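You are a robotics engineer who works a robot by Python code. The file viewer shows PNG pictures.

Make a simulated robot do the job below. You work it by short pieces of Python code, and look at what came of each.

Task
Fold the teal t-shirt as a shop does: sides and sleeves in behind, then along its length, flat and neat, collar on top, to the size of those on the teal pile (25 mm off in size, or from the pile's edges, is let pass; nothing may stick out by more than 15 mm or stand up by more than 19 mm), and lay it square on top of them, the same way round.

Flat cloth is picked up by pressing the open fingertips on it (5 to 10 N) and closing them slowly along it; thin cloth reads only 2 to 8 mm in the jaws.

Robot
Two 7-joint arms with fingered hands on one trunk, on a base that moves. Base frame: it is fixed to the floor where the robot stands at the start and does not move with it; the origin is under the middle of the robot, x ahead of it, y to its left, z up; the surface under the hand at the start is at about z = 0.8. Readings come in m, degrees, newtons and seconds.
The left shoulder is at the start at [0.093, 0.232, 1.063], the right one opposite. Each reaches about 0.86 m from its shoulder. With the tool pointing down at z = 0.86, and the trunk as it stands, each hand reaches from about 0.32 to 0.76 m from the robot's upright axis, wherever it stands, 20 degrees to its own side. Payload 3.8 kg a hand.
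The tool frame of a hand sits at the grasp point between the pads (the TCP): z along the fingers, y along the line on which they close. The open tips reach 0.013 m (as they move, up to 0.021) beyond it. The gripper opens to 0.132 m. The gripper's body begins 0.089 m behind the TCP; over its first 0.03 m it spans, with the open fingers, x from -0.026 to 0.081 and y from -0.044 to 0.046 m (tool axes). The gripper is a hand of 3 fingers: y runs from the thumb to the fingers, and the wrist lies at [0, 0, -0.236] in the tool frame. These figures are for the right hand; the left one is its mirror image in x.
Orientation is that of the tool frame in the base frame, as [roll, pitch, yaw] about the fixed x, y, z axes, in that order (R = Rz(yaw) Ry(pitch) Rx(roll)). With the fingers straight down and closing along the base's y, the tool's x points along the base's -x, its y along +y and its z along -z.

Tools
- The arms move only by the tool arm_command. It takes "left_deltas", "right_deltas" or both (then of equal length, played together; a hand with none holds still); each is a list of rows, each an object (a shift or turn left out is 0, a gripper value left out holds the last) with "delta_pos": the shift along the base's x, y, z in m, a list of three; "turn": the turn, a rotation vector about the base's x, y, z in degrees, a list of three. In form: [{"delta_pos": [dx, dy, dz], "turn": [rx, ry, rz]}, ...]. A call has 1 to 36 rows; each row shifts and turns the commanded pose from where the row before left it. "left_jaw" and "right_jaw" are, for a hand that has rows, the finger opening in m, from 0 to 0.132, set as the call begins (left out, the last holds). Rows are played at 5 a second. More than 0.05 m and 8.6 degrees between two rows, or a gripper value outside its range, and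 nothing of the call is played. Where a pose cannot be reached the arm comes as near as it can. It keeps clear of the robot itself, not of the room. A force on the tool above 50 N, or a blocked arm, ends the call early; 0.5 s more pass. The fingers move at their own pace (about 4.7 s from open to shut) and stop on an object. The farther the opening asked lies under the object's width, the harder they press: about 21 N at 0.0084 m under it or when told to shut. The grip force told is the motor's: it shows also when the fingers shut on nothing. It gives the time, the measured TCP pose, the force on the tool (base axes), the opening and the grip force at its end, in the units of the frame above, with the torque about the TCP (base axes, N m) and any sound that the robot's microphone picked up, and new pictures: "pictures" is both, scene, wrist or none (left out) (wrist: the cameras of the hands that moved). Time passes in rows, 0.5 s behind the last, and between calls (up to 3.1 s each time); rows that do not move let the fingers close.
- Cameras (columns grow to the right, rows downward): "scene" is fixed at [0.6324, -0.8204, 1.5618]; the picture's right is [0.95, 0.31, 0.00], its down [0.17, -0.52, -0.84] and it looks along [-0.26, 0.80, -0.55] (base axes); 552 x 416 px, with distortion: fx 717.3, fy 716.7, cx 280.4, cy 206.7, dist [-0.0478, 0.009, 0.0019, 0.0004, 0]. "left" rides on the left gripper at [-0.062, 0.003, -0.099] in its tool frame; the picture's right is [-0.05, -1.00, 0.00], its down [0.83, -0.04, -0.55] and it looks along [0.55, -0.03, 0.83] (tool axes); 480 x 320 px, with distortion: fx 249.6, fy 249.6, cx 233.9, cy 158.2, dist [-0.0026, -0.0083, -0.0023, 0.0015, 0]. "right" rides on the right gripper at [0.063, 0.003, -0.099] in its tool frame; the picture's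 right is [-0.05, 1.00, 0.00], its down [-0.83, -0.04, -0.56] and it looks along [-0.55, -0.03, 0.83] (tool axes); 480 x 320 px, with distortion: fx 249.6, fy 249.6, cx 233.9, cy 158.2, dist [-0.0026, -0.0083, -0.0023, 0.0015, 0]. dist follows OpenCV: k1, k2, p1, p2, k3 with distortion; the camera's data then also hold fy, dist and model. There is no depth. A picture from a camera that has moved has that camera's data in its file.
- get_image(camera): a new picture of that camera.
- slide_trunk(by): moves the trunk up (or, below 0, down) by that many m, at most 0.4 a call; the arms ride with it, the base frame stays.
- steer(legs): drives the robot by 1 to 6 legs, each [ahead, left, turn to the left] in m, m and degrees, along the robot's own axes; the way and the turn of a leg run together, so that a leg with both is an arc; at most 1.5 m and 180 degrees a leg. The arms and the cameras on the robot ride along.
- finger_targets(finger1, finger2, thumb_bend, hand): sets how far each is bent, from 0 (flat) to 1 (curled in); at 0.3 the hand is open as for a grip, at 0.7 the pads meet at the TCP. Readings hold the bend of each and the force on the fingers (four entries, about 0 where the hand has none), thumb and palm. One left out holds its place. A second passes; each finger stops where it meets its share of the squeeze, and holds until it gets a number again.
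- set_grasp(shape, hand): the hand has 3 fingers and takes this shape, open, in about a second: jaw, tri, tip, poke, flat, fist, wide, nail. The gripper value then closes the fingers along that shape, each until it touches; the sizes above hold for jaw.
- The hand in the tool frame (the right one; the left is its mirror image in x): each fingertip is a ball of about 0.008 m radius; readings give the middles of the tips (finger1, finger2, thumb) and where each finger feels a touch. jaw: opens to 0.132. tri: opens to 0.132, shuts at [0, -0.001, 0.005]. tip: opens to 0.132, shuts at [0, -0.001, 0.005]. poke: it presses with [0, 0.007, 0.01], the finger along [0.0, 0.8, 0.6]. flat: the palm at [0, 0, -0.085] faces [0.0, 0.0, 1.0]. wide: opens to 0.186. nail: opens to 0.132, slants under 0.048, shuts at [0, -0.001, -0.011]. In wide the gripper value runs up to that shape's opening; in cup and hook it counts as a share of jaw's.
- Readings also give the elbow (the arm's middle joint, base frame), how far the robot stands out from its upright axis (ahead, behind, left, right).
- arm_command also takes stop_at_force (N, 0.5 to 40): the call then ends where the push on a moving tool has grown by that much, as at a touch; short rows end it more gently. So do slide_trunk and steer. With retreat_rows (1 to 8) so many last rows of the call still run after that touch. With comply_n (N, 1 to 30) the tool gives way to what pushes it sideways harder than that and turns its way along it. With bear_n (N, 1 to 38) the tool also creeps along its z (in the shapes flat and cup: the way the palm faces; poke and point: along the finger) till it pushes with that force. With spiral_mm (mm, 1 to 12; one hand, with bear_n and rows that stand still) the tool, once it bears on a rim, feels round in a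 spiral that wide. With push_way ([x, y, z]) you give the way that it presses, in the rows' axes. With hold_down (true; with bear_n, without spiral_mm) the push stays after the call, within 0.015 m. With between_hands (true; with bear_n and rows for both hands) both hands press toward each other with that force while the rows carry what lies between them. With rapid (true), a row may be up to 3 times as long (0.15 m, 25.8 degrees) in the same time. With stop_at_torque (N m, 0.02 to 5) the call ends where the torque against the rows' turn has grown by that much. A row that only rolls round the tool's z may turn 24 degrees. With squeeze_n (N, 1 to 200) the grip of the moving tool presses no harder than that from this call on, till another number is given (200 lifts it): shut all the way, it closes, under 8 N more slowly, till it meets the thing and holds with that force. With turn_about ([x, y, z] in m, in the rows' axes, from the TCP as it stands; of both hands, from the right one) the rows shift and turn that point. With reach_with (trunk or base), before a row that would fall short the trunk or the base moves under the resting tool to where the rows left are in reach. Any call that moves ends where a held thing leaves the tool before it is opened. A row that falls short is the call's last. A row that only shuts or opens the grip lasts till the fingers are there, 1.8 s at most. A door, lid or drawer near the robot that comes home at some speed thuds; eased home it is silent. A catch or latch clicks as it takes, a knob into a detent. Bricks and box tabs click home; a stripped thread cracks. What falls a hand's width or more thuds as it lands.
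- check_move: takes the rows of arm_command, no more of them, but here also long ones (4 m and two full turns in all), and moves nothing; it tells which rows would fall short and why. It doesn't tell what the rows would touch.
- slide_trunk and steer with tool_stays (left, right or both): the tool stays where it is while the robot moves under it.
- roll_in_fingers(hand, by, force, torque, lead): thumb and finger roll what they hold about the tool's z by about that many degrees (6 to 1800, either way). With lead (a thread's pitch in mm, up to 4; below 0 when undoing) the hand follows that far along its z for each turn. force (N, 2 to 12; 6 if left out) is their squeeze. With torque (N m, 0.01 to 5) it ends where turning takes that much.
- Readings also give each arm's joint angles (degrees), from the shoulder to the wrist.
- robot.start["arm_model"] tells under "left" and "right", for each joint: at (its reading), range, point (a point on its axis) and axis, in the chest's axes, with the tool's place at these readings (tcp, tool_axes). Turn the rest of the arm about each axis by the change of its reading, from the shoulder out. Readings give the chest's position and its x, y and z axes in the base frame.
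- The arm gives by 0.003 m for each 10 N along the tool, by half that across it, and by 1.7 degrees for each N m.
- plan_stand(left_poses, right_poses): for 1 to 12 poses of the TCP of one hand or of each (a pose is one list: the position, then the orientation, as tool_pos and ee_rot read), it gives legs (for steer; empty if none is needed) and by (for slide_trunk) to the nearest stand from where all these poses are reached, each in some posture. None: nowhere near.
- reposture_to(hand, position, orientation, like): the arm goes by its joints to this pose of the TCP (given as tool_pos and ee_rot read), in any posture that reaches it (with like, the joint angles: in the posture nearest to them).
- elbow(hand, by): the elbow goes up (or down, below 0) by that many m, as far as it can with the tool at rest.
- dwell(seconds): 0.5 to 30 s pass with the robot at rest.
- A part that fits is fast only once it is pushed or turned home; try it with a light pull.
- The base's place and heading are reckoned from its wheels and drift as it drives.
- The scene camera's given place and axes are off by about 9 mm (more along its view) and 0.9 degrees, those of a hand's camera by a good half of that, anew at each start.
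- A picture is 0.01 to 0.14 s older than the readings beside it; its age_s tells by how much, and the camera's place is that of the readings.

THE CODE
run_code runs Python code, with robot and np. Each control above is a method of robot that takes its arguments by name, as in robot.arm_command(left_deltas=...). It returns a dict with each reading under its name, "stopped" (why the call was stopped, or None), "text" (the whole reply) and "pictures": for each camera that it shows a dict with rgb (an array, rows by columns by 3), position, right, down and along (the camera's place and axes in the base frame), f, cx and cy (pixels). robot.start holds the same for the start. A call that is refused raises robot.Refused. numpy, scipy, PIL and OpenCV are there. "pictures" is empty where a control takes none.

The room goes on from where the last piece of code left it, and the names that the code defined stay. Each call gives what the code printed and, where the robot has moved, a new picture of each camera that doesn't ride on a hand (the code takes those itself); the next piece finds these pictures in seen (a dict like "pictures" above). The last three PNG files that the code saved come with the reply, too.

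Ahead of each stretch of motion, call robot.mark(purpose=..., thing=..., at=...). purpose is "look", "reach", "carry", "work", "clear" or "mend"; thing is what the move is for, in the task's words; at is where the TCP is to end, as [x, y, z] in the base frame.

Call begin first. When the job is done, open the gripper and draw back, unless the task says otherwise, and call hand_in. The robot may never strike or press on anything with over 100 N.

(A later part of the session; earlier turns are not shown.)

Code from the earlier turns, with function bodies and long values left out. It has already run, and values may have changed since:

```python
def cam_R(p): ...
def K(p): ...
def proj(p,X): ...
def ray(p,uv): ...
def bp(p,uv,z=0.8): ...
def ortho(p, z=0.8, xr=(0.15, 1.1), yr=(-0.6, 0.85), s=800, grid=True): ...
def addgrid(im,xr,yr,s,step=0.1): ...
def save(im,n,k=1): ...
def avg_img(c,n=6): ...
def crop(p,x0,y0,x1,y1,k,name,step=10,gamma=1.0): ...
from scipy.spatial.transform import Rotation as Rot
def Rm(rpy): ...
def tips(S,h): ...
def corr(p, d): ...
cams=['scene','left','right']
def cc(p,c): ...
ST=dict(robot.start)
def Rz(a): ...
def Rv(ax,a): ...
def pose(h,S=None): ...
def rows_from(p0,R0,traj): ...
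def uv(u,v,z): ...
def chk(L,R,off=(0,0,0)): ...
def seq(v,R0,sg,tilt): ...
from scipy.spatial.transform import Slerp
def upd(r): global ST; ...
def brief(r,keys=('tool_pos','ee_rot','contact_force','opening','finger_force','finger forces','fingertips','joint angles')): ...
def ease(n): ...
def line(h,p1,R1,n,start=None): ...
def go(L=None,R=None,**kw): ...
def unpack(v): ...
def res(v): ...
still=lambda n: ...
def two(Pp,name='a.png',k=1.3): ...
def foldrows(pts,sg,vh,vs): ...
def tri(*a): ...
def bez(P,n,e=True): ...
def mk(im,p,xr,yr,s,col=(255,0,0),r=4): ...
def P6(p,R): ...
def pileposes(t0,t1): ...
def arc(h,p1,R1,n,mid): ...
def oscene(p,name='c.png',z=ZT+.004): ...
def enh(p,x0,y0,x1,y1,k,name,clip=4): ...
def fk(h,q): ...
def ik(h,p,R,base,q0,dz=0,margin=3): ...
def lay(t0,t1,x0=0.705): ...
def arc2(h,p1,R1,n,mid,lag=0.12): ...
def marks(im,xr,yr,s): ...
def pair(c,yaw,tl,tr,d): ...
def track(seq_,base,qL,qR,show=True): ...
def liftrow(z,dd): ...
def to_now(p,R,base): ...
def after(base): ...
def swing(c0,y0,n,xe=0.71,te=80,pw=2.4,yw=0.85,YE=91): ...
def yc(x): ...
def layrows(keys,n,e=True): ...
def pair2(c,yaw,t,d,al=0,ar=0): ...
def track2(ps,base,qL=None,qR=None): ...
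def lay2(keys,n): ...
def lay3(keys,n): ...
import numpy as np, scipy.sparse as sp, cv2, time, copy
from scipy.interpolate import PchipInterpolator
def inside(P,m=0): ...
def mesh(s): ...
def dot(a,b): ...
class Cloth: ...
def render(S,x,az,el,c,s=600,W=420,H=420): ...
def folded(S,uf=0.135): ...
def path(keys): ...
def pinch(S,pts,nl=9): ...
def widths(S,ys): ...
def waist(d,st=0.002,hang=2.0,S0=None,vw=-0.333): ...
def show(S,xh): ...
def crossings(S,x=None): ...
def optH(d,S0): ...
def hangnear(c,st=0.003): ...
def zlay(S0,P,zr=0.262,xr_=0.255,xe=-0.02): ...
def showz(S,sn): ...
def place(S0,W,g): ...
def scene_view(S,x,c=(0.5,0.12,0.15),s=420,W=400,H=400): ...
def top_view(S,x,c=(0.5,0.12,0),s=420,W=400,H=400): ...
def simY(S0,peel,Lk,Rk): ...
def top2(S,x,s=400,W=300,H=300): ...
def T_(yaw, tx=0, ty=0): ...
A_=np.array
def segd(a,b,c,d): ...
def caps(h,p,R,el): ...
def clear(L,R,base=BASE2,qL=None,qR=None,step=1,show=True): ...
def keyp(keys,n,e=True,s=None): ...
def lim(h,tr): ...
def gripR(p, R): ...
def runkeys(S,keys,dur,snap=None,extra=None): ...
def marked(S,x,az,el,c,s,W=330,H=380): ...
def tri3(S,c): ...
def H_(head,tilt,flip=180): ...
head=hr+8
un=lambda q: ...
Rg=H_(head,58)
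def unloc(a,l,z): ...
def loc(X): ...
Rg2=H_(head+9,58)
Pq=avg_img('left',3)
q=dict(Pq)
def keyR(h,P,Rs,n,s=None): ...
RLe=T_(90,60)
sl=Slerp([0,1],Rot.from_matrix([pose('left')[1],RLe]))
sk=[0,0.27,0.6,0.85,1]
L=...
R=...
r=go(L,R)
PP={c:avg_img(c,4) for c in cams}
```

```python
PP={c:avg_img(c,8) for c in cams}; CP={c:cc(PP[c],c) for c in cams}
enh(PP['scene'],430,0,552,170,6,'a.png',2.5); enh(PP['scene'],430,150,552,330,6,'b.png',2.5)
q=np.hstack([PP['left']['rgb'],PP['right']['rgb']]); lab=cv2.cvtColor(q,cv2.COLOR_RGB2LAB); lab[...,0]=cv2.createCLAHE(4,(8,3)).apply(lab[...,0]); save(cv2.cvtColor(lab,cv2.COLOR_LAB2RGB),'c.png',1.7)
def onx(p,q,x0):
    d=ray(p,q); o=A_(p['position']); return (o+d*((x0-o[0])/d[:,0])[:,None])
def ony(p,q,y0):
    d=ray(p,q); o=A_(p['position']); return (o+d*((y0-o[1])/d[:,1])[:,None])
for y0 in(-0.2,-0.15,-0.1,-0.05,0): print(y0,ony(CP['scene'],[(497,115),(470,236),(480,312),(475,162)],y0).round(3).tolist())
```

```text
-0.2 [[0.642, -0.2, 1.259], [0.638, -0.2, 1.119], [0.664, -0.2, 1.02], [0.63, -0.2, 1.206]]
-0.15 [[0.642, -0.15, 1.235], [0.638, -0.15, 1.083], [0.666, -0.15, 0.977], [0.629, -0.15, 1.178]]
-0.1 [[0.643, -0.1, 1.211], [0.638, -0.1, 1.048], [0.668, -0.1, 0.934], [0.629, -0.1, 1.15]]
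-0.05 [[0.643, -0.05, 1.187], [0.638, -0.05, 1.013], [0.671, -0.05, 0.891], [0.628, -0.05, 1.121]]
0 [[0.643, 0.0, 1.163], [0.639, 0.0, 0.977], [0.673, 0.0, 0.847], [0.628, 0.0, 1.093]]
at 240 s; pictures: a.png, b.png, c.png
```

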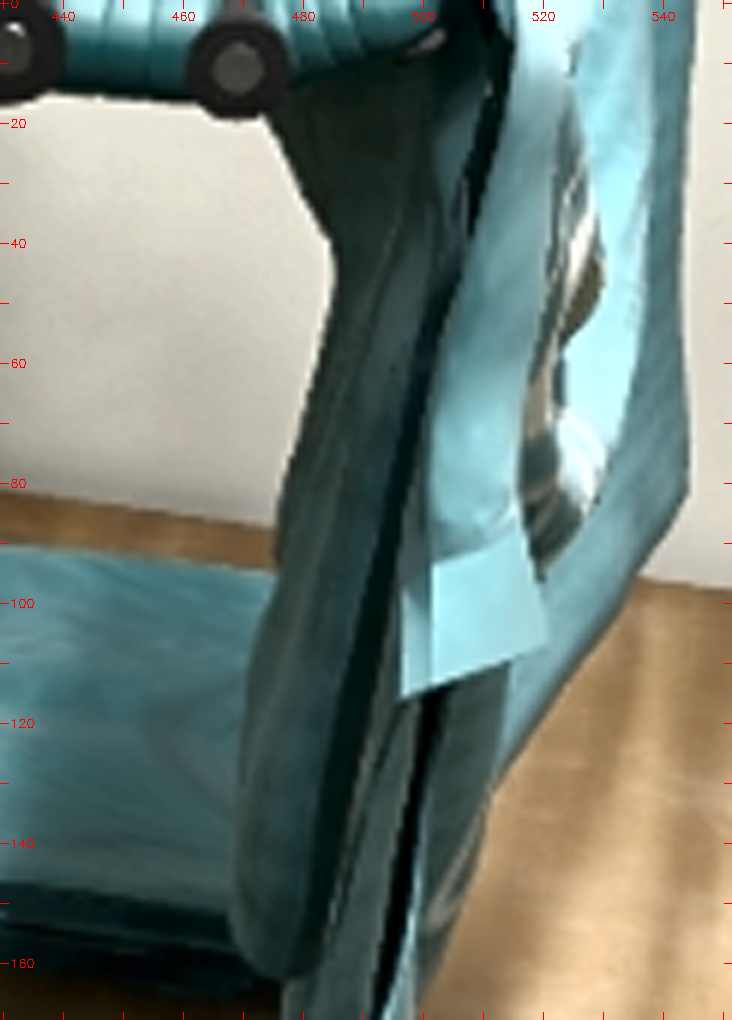

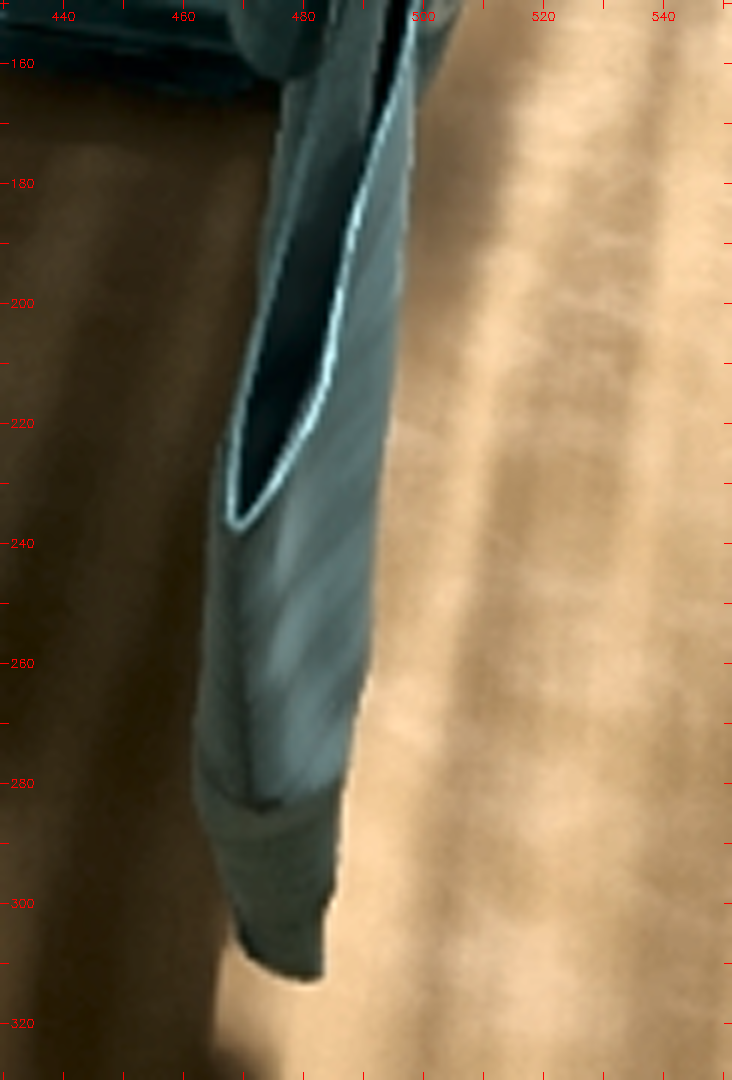

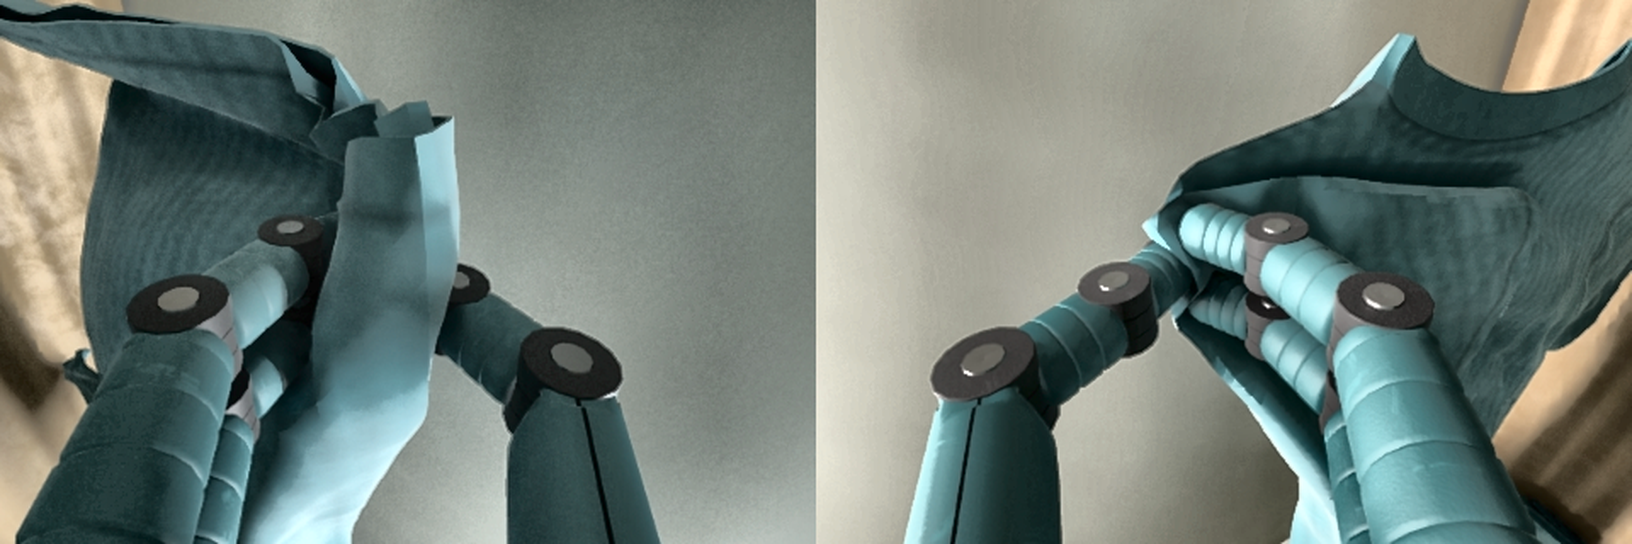

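```python
L=keyp([(0.62,0.38,1.315,90,60,0),(0.71,0.384,1.308,90,63,0),(0.76,0.386,1.283,90,64,0)],12)
R=keyp([(0.62,-0.165,1.36,90,62,0),(0.71,-0.169,1.353,90,63,0),(0.76,-0.172,1.328,90,64,0)],12)
kL=[(0.76,0.386,1.283,90,64,0),(0.695,0.386,1.208,90,56,0),(0.54,0.386,1.048,90,36,0),(0.41,0.386,0.913,90,15,0),(0.345,0.386,0.842,90,2,0)]
kR=[(0.76,-0.172,1.328,90,64,0),(0.695,-0.172,1.253,90,56,0),(0.54,-0.172,1.093,90,36,0),(0.41,-0.172,0.955,90,15,0),(0.335,-0.172,0.858,90,2,0)]
sk=[0,0.16,0.53,0.84,1]; L2=keyp(kL,24,s=sk); R2=keyp(kR,24,s=sk); chk(L+L2,R+R2)
robot.mark(purpose='mend',thing='teal t-shirt: lay it out flat, face up',at=[0.345,0.386,0.842])
r=go(L,R); brief(r,('tool_pos','contact_force','opening','finger_force'))
```

```text
every row is in reach
left fingertips at the last pose, as now bent (base frame): [[0.339, 0.398, 0.836], [0.339, 0.374, 0.835], [0.355, 0.386, 0.837]]
right fingertips at the last pose, as now bent (base frame): [[0.336, -0.184, 0.854], [0.336, -0.16, 0.855], [0.349, -0.172, 0.856]]
t 243.1 stopped None base [-0.0005, 0.1219, 0.3] chest [0.0445, 0.1222, 1.0505]
  left tool_pos [0.7598, 0.3862, 1.2825]; contact_force [-0.5, -0.1, 0.5]; opening 0.0; finger_force 20.9
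  right tool_pos [0.76, -0.1721, 1.3278]; contact_force [-1.1, 0.0, -1.9]; opening 0.0036; finger_force 21.1
at 243 s; pictures: scene
```

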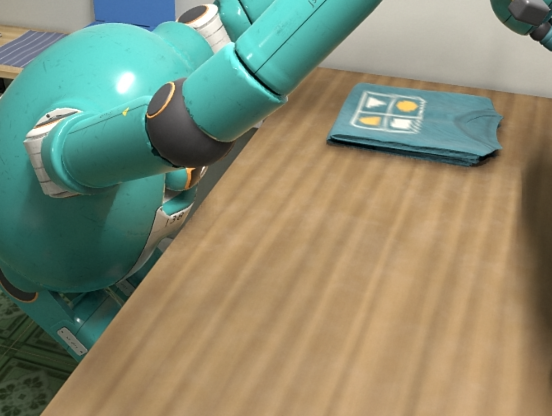

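```python
kL=[(0.76,0.386,1.283,90,64,0),(0.695,0.390,1.208,90,56,0),(0.54,0.391,1.048,90,36,0),(0.41,0.391,0.913,90,15,0),(0.345,0.391,0.842,90,2,0)]
kR=[(0.76,-0.172,1.328,90,64,0),(0.695,-0.178,1.253,90,56,0),(0.54,-0.180,1.093,90,36,0),(0.41,-0.180,0.955,90,15,0),(0.335,-0.180,0.858,90,2,0)]
L2=keyp(kL,26,s=sk); R2=keyp(kR,26,s=sk)
r=go(L2,R2); brief(r)
PQ={c:avg_img(c,5) for c in cams}; CQ={c:cc(PQ[c],c) for c in cams}
two(PQ,'a.png',1.6); save(PQ['scene']['rgb'],'b.png',2); save(ortho(CQ['scene'],0.81,(0.2,0.85),(-0.33,0.55),1200),'c.png')
```

```text
t 250.0 stopped None base [-0.0005, 0.1219, 0.3] chest [0.0443, 0.1221, 1.0503]
  left tool_pos [0.3452, 0.3911, 0.8426]; ee_rot [-178.0, 0.2, -89.9]; contact_force [-0.1, 0.0, 0.7]; opening 0.0; finger_force 20.7; finger forces [0.0, 0.0, 0.0, 0.0, 0.0, 0.1]; fingertips [[-0.0127, 0.0062, 0.0055], [0.0119, 0.0064, 0.0082], [-0.0005, -0.0085, 0.0046]]; joint angles [102.9, 99.9, -69.8, 143.6, -83.3, 80.0, 68.8]
  right tool_pos [0.335, -0.1802, 0.8582]; ee_rot [-178.0, 0.2, -90.1]; contact_force [0.3, -0.6, -0.1]; opening 0.0036; finger_force 21.2; finger forces [0.0, 0.1, 0.0, 0.1, 0.0, 0.0]; fingertips [[0.0122, -0.0014, 0.0045], [-0.0123, -0.001, 0.0033], [0.0007, -0.0141, 0.0018]]; joint angles [89.8, 110.5, -55.8, 143.8, 102.1, -78.3, -120.6]
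at 250 s; pictures: scene, a.png, b.png, c.png
```

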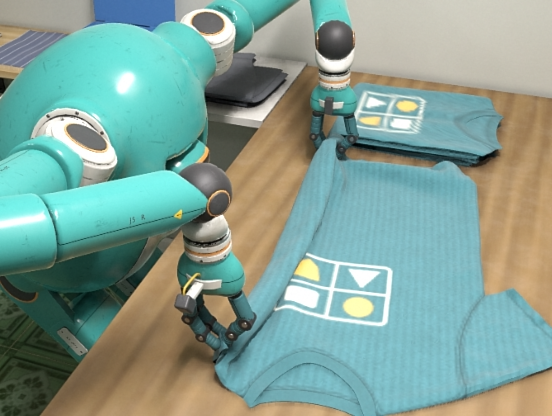

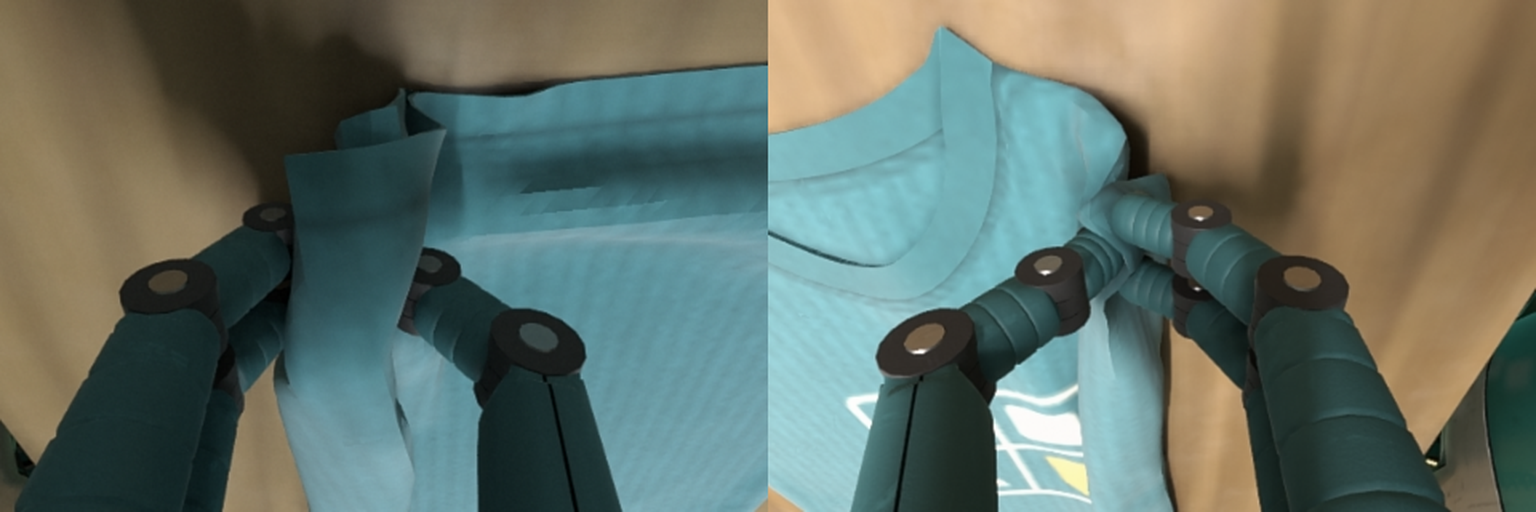

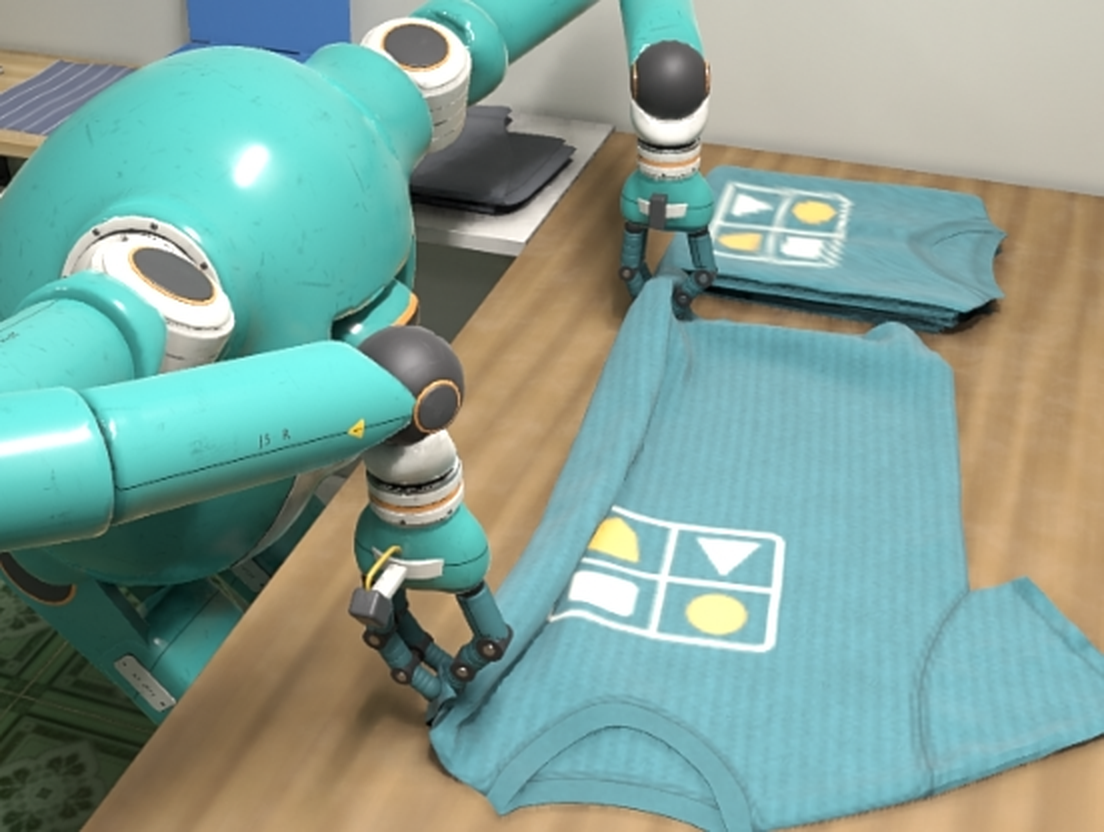

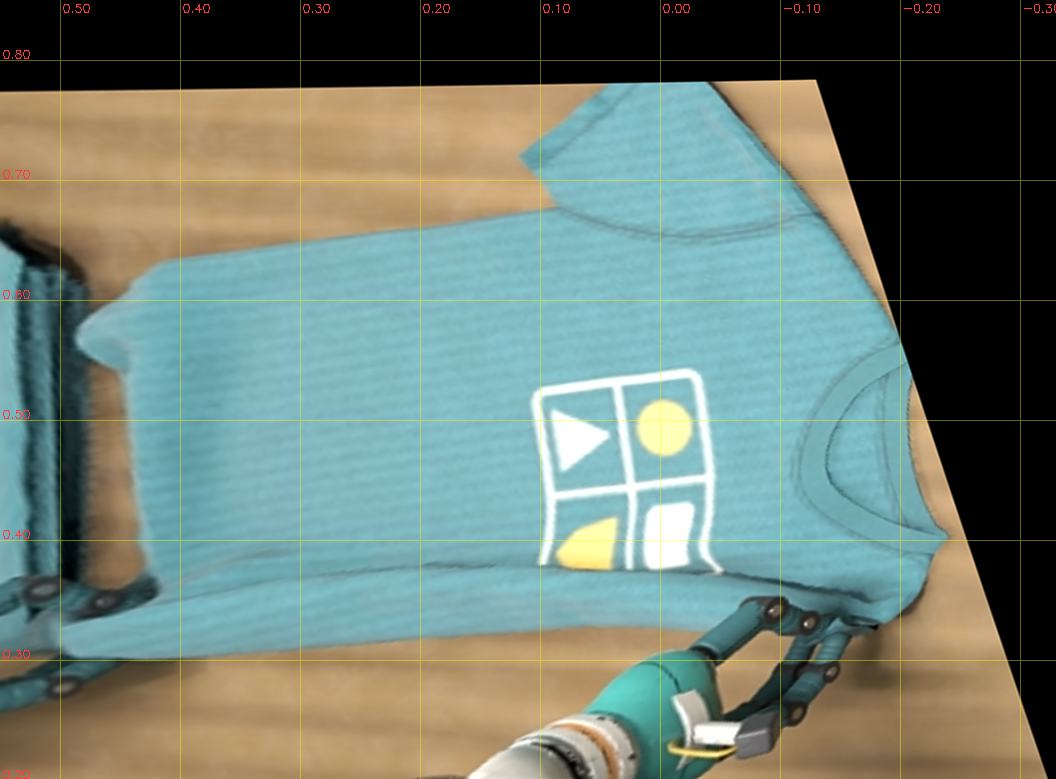

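```python
PQ={c:avg_img(c,10) for c in cams}; CQ={c:cc(PQ[c],c) for c in cams}
enh(PQ['scene'],310,110,510,220,6,'a.png',2.5); enh(PQ['left'],150,0,480,200,3.5,'b.png',3)
xr=(0.28,0.70); yr=(0.25,0.56); s=1800
save(np.hstack([ortho(CQ['left'],0.812,xr,yr,s),ortho(CQ['scene'],0.812,xr,yr,s)]),'c.png')
```

```text
at 250 s; pictures: a.png, b.png, c.png
```

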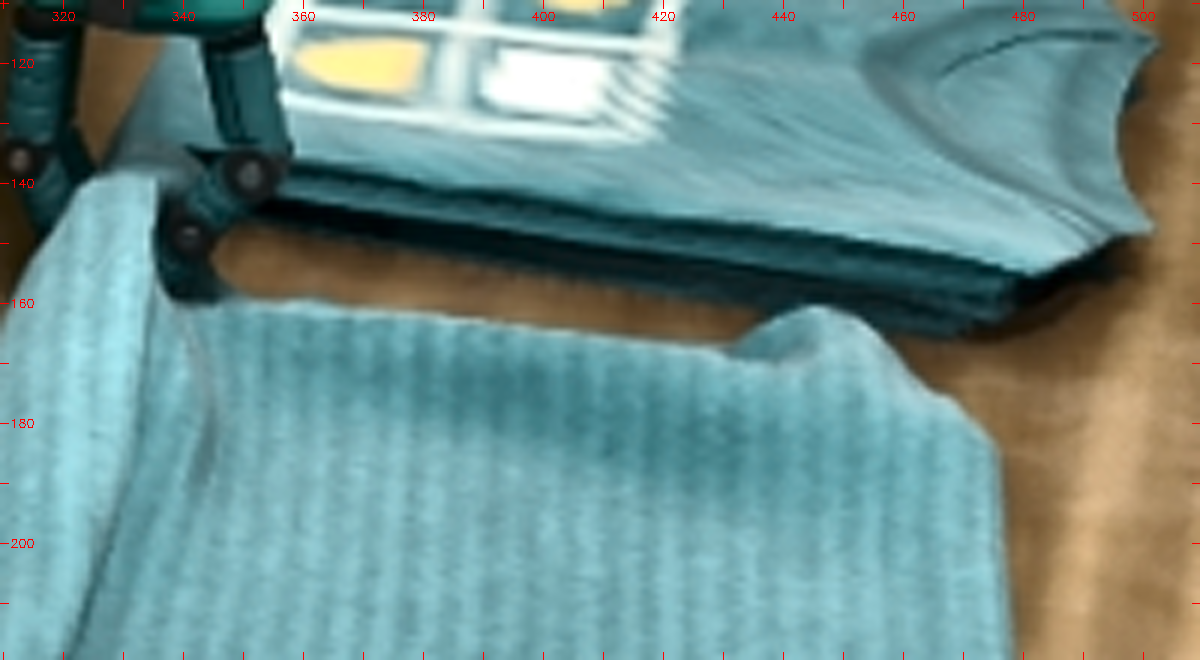

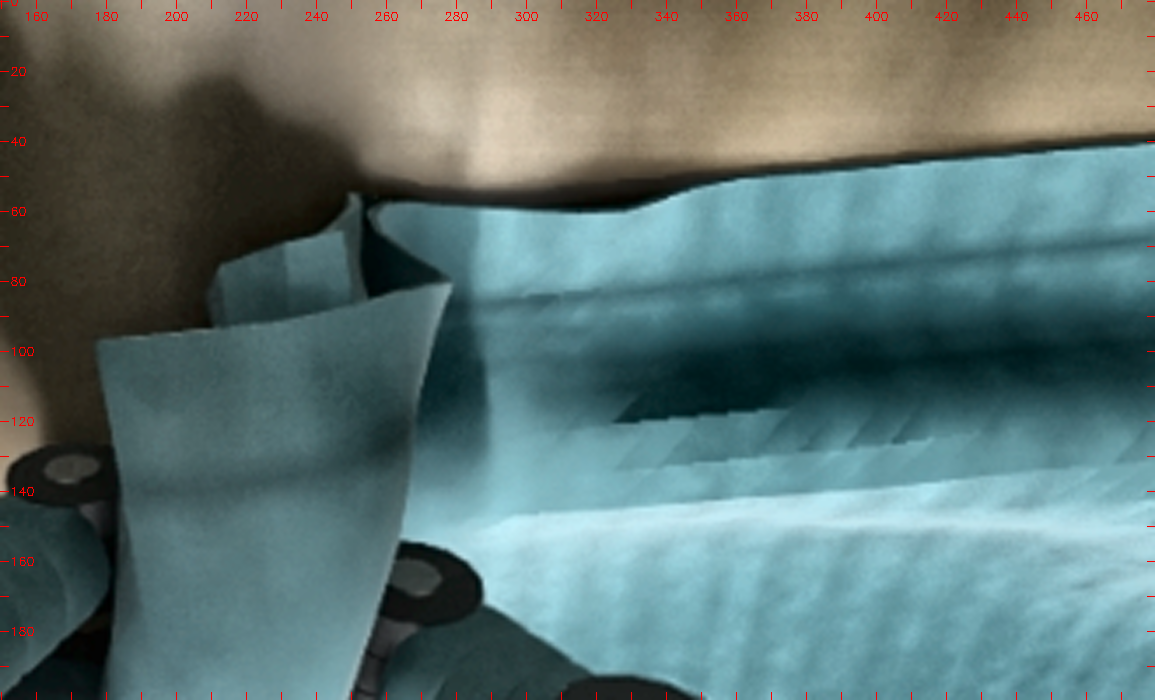

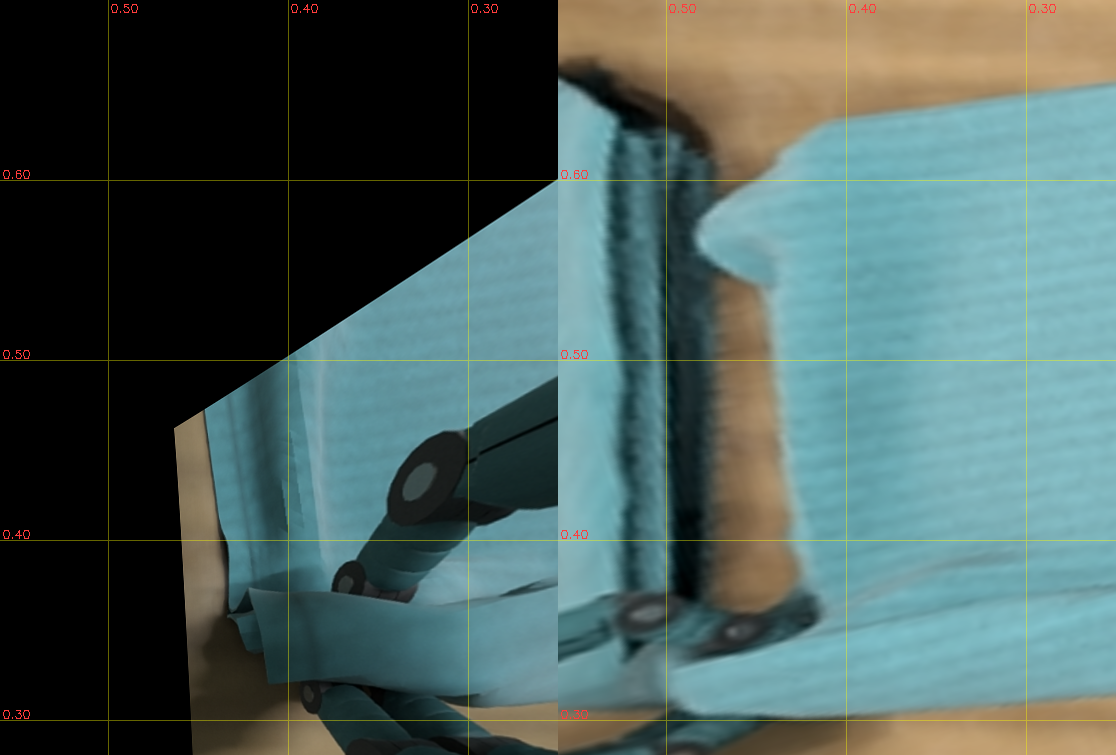

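```python
pl,Rl=pose('left'); pr,Rr=pose('right')
tL=A_([0.522,0.418,0.895]); tR=A_([0.600,-0.141,0.885]); Rf=T_(97.8)
L=[(pl,Rl)]*5+arc2('left',tL,Rf,12,[pl+[0.01,0,0.11],tL+[-0.03,0,0.04]],0.3)
R=[(pr,Rr)]*5+arc2('right',tR,Rf,12,[pr+[0.02,0,0.10],tR+[-0.04,0,0.05]],0.3)
print(lim('left',L),lim('right',R)); chk(L,R)
robot.mark(purpose='reach',thing='teal t-shirt: far fold line at hem and shoulder',at=[0.522,0.418,0.818])
r=go(L,R,left_jaw=0.05,right_jaw=0.05); brief(r)
PR_={c:avg_img(c,6) for c in cams}; CR={c:cc(PR_[c],c) for c in cams}
two(PR_,'a.png',1.6)
def tips(im,h,xr,yr,s):
    p,R=pose(h)
    for q in ST[h+'_fingertips']: mk(im,p+R@A_(q),xr,yr,s,r=int(0.008*s))
    return im
s=2000; xr=(0.40,0.70)
save(np.hstack([tips(ortho(CR['left'],0.812,xr,(0.26,0.54),s),'left',xr,(0.26,0.54),s),tips(ortho(CR['right'],0.809,(0.43,0.73),(-0.26,0.04),s),'right',(0.43,0.73),(-0.26,0.04),s)]),'b.png')
save(ortho(CR['scene'],0.81,(0.2,0.85),(-0.33,0.55),1200),'c.png')
```

```text
(np.float64(0.025), np.float64(1.1)) (np.float64(0.037), np.float64(1.1))
every row is in reach
left fingertips at the last pose, as now bent (base frame): [[0.515, 0.429, 0.889], [0.518, 0.405, 0.888], [0.531, 0.419, 0.89]]
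right fingertips at the last pose, as now bent (base frame): [[0.603, -0.153, 0.881], [0.599, -0.129, 0.882], [0.614, -0.139, 0.883]]
t 254.8 stopped None base [-0.0005, 0.1219, 0.3] chest [0.0442, 0.1221, 1.0511]
  left tool_pos [0.522, 0.4182, 0.8953]; ee_rot [-180.0, -0.3, -82.5]; contact_force [0.2, 0.1, 0.6]; opening 0.0508; finger_force 0.1; finger forces [0.0, 0.0, 0.0, 0.1, 0.0, 0.1]; fingertips [[-0.0119, 0.0332, 0.0046], [0.0116, 0.033, 0.0052], [-0.0007, -0.0336, 0.0044]]; joint angles [111.4, 82.2, -71.5, 100.3, -79.2, 92.2, 51.8]
  right tool_pos [0.6004, -0.141, 0.8846]; ee_rot [-179.7, -0.3, -82.2]; contact_force [0.1, -1.1, 0.0]; opening 0.0494; finger_force 0.0; finger forces [0.0, 0.0, 0.1, 0.0, 0.0, 0.0]; fingertips [[0.0115, 0.0331, 0.0054], [-0.0122, 0.0324, 0.0045], [-0.0004, -0.0332, 0.0033]]; joint angles [103.8, 64.7, -56.3, 80.3, 88.0, -101.6, -148.5]
Traceback (most recent call last):
  File "code108", line 15, in <module>
    save(np.hstack([tips(ortho(CR['left'],0.812,xr,(0.26,0.54),s),'left',xr,(0.26,0.54),s),tips(ortho(CR['right'],0.809,(0.43,0.73),(-0.26,0.04),s),'right',(0.43,0.73),(-0.26,0.04),s)]),'b.png')
         ~~~~~~~~~^^^^^^^^^^^^^^^^^^^^^^^^^^^^^^^^^^^^^^^^^^^^^^^^^^^^^^^^^^^^^^^^^^^^^^^^^^^^^^^^^^^^^^^^^^^^^^^^^^^^^^^^^^^^^^^^^^^^^^^^^^^^^^^^^^^^^^^^^^^^^^^^^^^^^^^^^^^^^^^^^^^^^^^
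ValueError: all the input array dimensions except for the concatenation axis must match exactly, but along dimension 0, the array at index 0 has size 599 and the array at index 1 has size 600
at 255 s; pictures: scene, a.png
```

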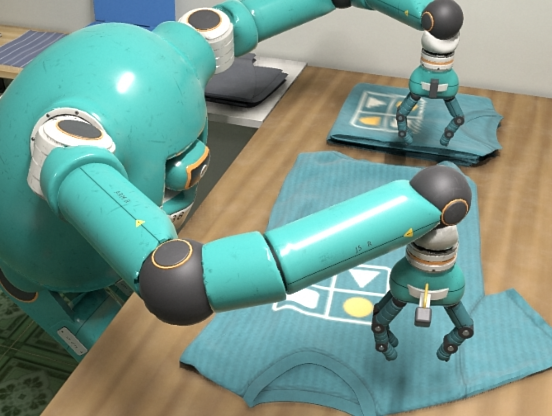

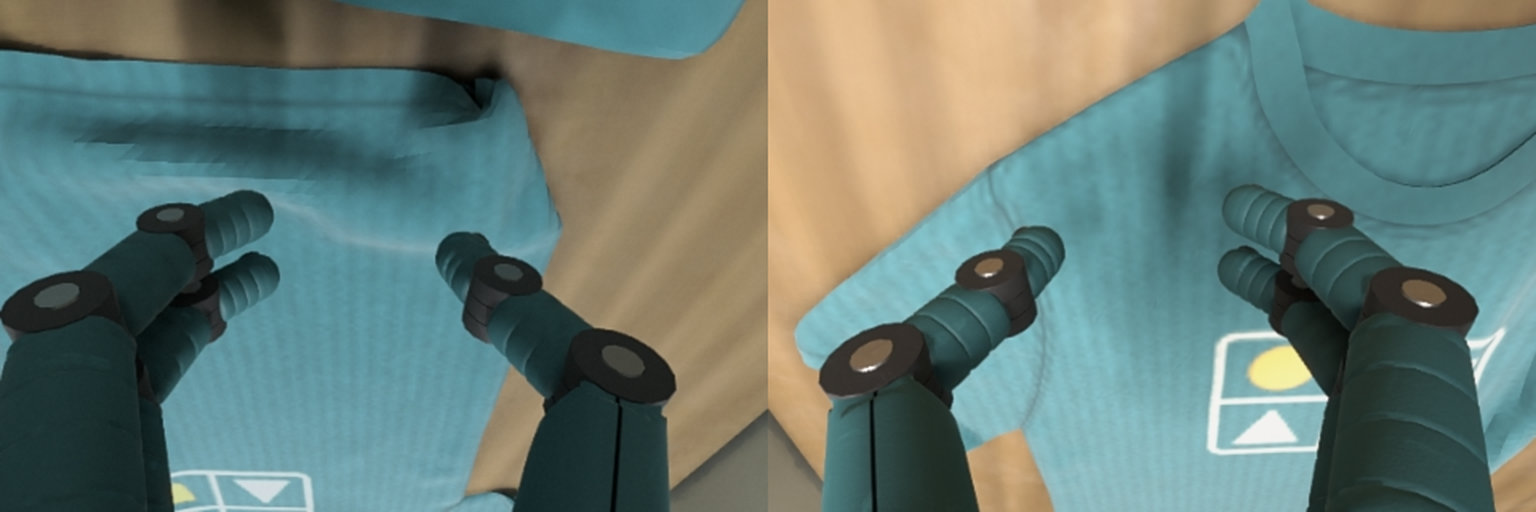

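```python
def hs(ims):
    H=min(i.shape[0] for i in ims); return np.hstack([i[:H] for i in ims])
s=2200
save(hs([tips(ortho(CR['left'],0.812,xr,(0.26,0.54),s),'left',xr,(0.26,0.54),s),tips(ortho(CR['right'],0.809,(0.43,0.73),(-0.26,0.04),s),'right',(0.43,0.73),(-0.26,0.04),s)]),'b.png')
enh(PR_['left'],100,20,400,200,4,'a.png',3)
save(ortho(CR['scene'],0.81,(0.2,0.85),(-0.33,0.55),1200),'c.png')
```

```text
at 255 s; pictures: b.png, a.png, c.png
```

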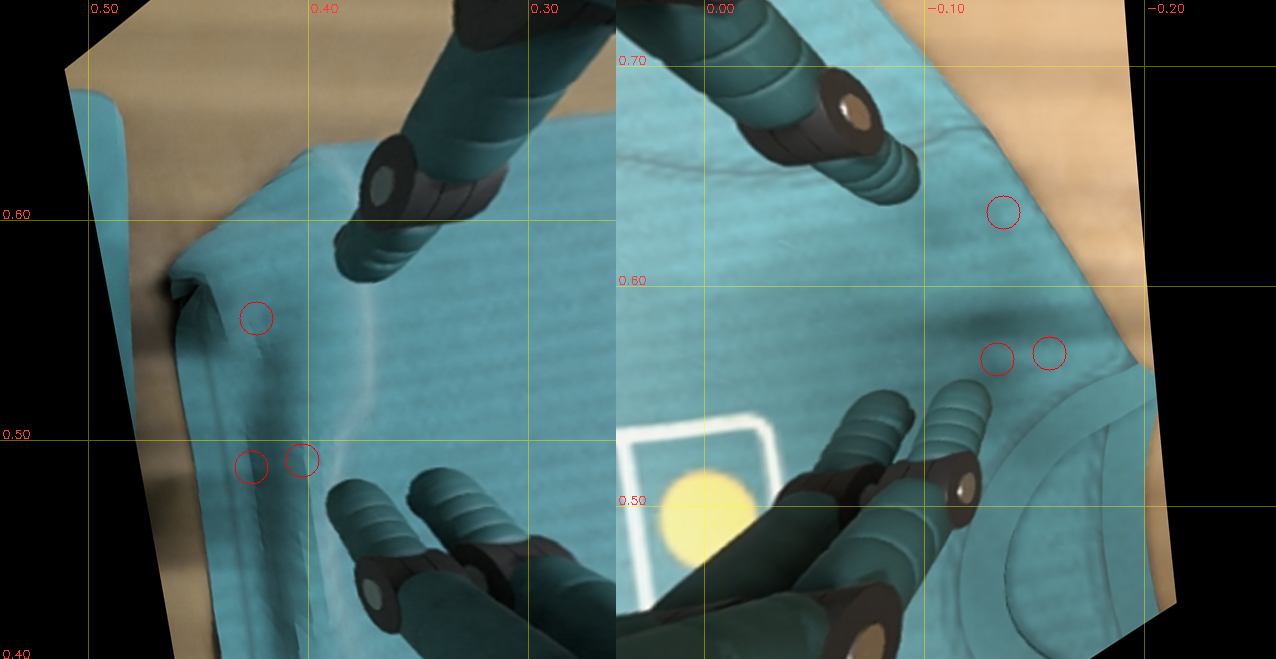

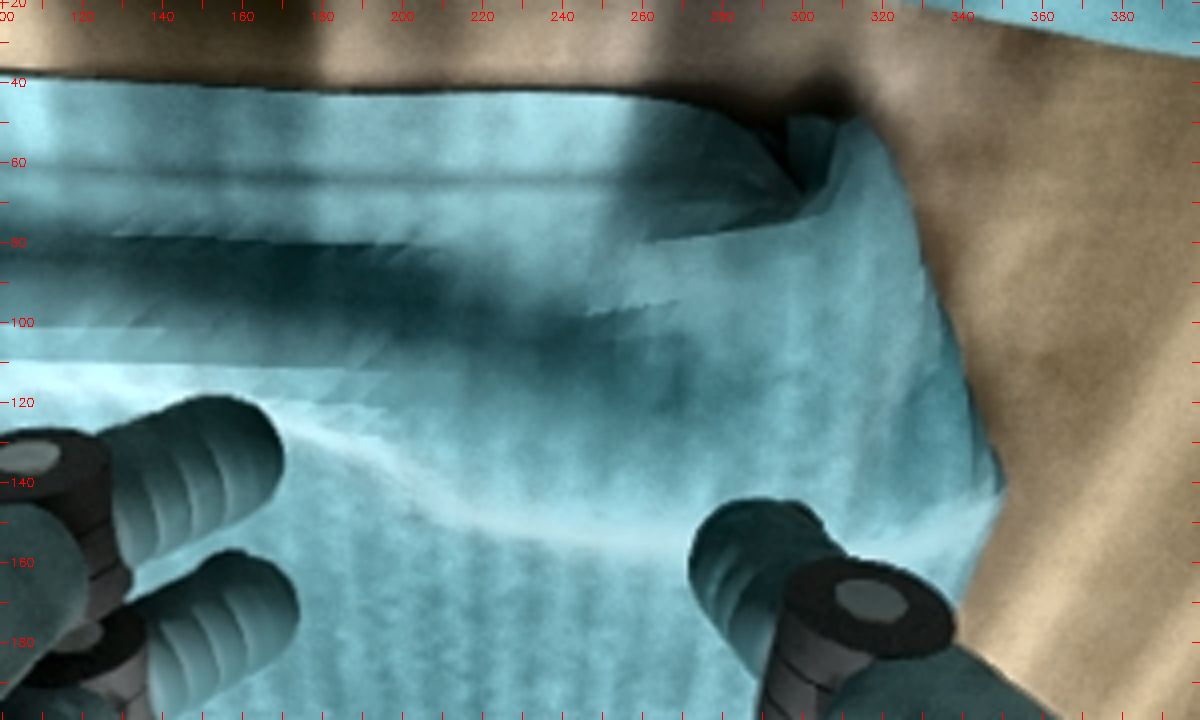

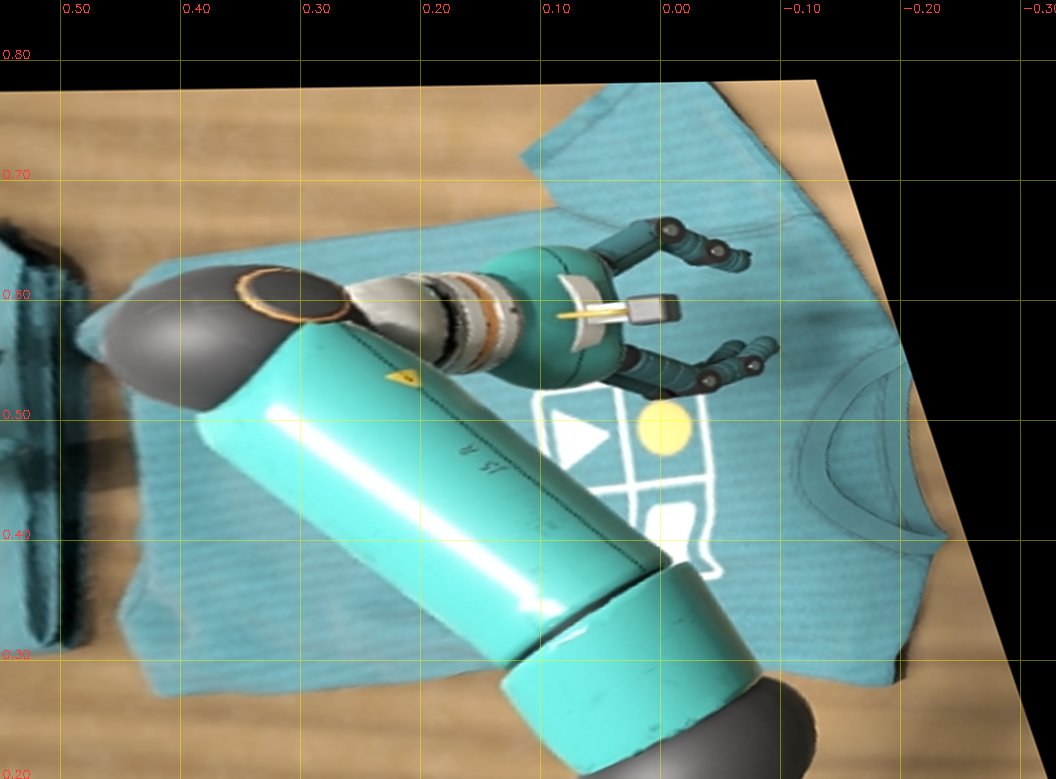

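```python
pL=A_([0.511,0.423,0.828]); pR=A_([0.601,-0.146,0.828])
robot.mark(purpose='reach',thing='teal t-shirt: far fold line at hem and shoulder',at=[0.511,0.423,0.818])
r=go(line('left',pL,Rf,5),line('right',pR,Rf,5))
r=upd(robot.arm_command(left_deltas=still(6),right_deltas=still(6),bear_n=7)); brief(r,('tool_pos','contact_force'))
r=upd(robot.arm_command(left_deltas=still(12),right_deltas=still(12),left_jaw=0,right_jaw=0,bear_n=7)); brief(r)
PT={c:avg_img(c,4) for c in cams}; two(PT,'a.png',1.7)
```

```text
t 258.0 stopped None base [-0.0005, 0.1219, 0.3] chest [0.0436, 0.122, 1.0511]
  left tool_pos [0.5101, 0.4228, 0.8189]; contact_force [-0.6, 0.2, 5.2]
  right tool_pos [0.6004, -0.146, 0.8178]; contact_force [0.1, -1.4, 7.2]
t 263.5 stopped None base [-0.0005, 0.1219, 0.3] chest [0.0434, 0.122, 1.051]
  left tool_pos [0.5111, 0.4221, 0.8182]; ee_rot [-179.8, 0.2, -82.1]; contact_force [0.2, 1.2, 7.0]; opening 0.0; finger_force 21.1; finger forces [0.0, 0.0, 0.0, 0.0, 0.1, 0.0]; fingertips [[-0.0126, 0.0081, 0.0065], [0.0121, 0.0139, 0.0027], [0.0005, -0.0036, 0.0037]]; joint angles [102.9, 82.3, -73.6, 104.6, -85.2, 83.3, 54.1]
  right tool_pos [0.6008, -0.1451, 0.8185]; ee_rot [-179.7, 0.1, -82.1]; contact_force [-0.1, -0.8, 6.9]; opening 0.0; finger_force 21.4; finger forces [0.0, 0.0, 0.0, 0.1, 0.2, 0.0]; fingertips [[0.0124, 0.0108, 0.0062], [-0.0112, 0.0119, 0.0059], [0.0007, -0.0061, 0.0046]]; joint angles [96.8, 63.9, -56.9, 81.0, 84.8, -94.9, -149.3]
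at 264 s; pictures: scene, a.png
```

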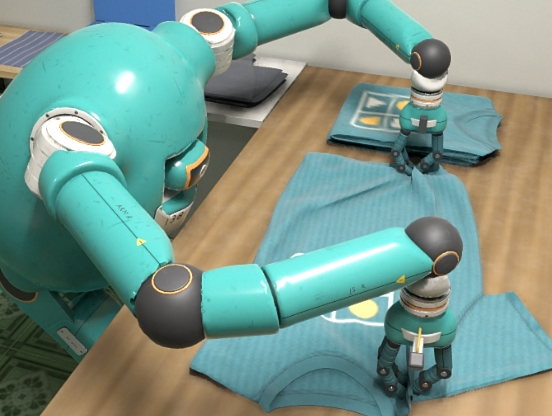

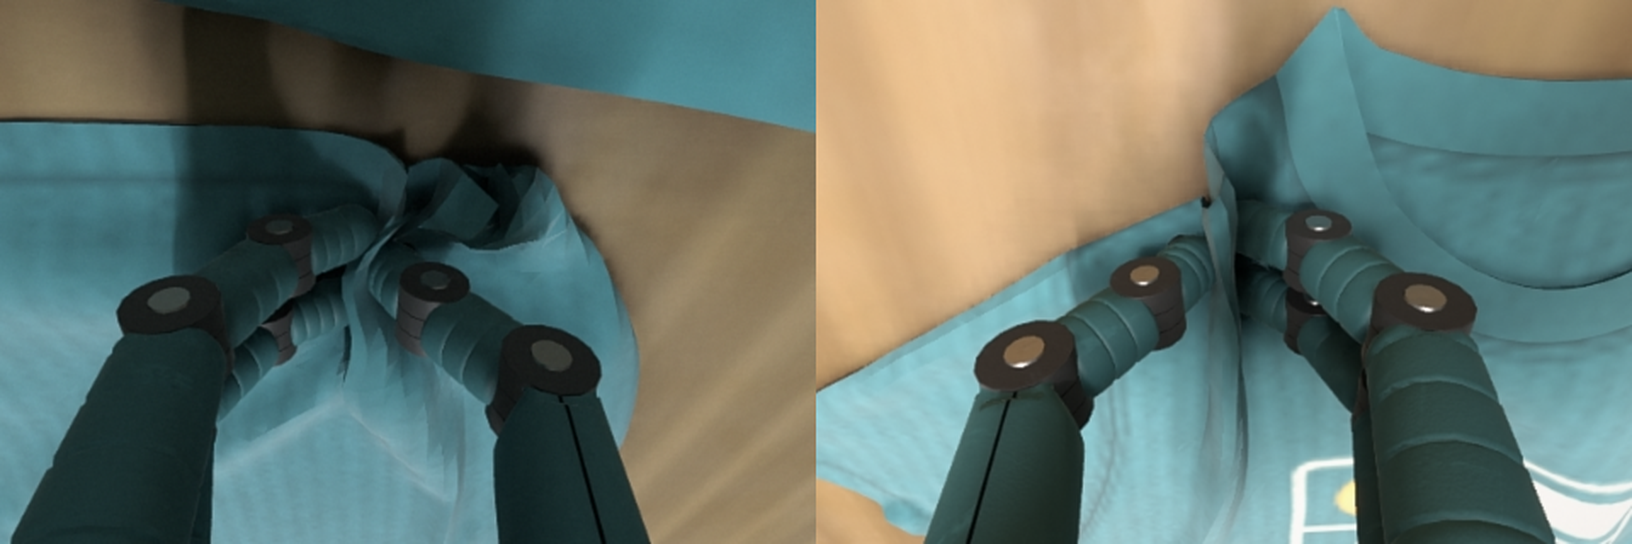

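```python
pl,_=pose('left'); pr,_=pose('right'); e_=(pl-pr); e_[2]=0; d0=np.linalg.norm(e_); e_/=d0; print(d0)
robot.mark(purpose='work',thing='teal t-shirt: fold both sides in behind',at=[0.60,0.39,1.31])
L=line('left',pl+[0.003,0,0.052]+e_*0.002,Rf,6); R=line('right',pr+[-0.003,0,0.052]-e_*0.012,Rf,6)
r=go(L+L[-1:]*2,R+R[-1:]*2); brief(r,('tool_pos','contact_force','mean force','opening','fingertips'))
PT={c:avg_img(c,4) for c in cams}; two(PT,'a.png',1.7); save(PT['scene']['rgb'],'b.png',2)
```

```text
0.574249013930368
t 265.2 stopped None base [-0.0005, 0.1219, 0.3] chest [0.0444, 0.1221, 1.051]
  left tool_pos [0.5135, 0.4245, 0.8677]; contact_force [0.2, -0.5, 0.3]; mean force [0.04, -0.21, 0.27]; opening 0.0; fingertips [[-0.0118, 0.0095, 0.0059], [0.0122, 0.0124, 0.0019], [-0.0003, -0.0041, 0.0039]]
  right tool_pos [0.5997, -0.1572, 0.8663]; contact_force [0.1, 0.0, -0.6]; mean force [-0.08, 0.05, -0.42]; opening 0.0; fingertips [[0.0121, 0.0096, 0.0063], [-0.0112, 0.0119, 0.0059], [0.0007, -0.0061, 0.0046]]
at 266 s; pictures: scene, a.png, b.png
```

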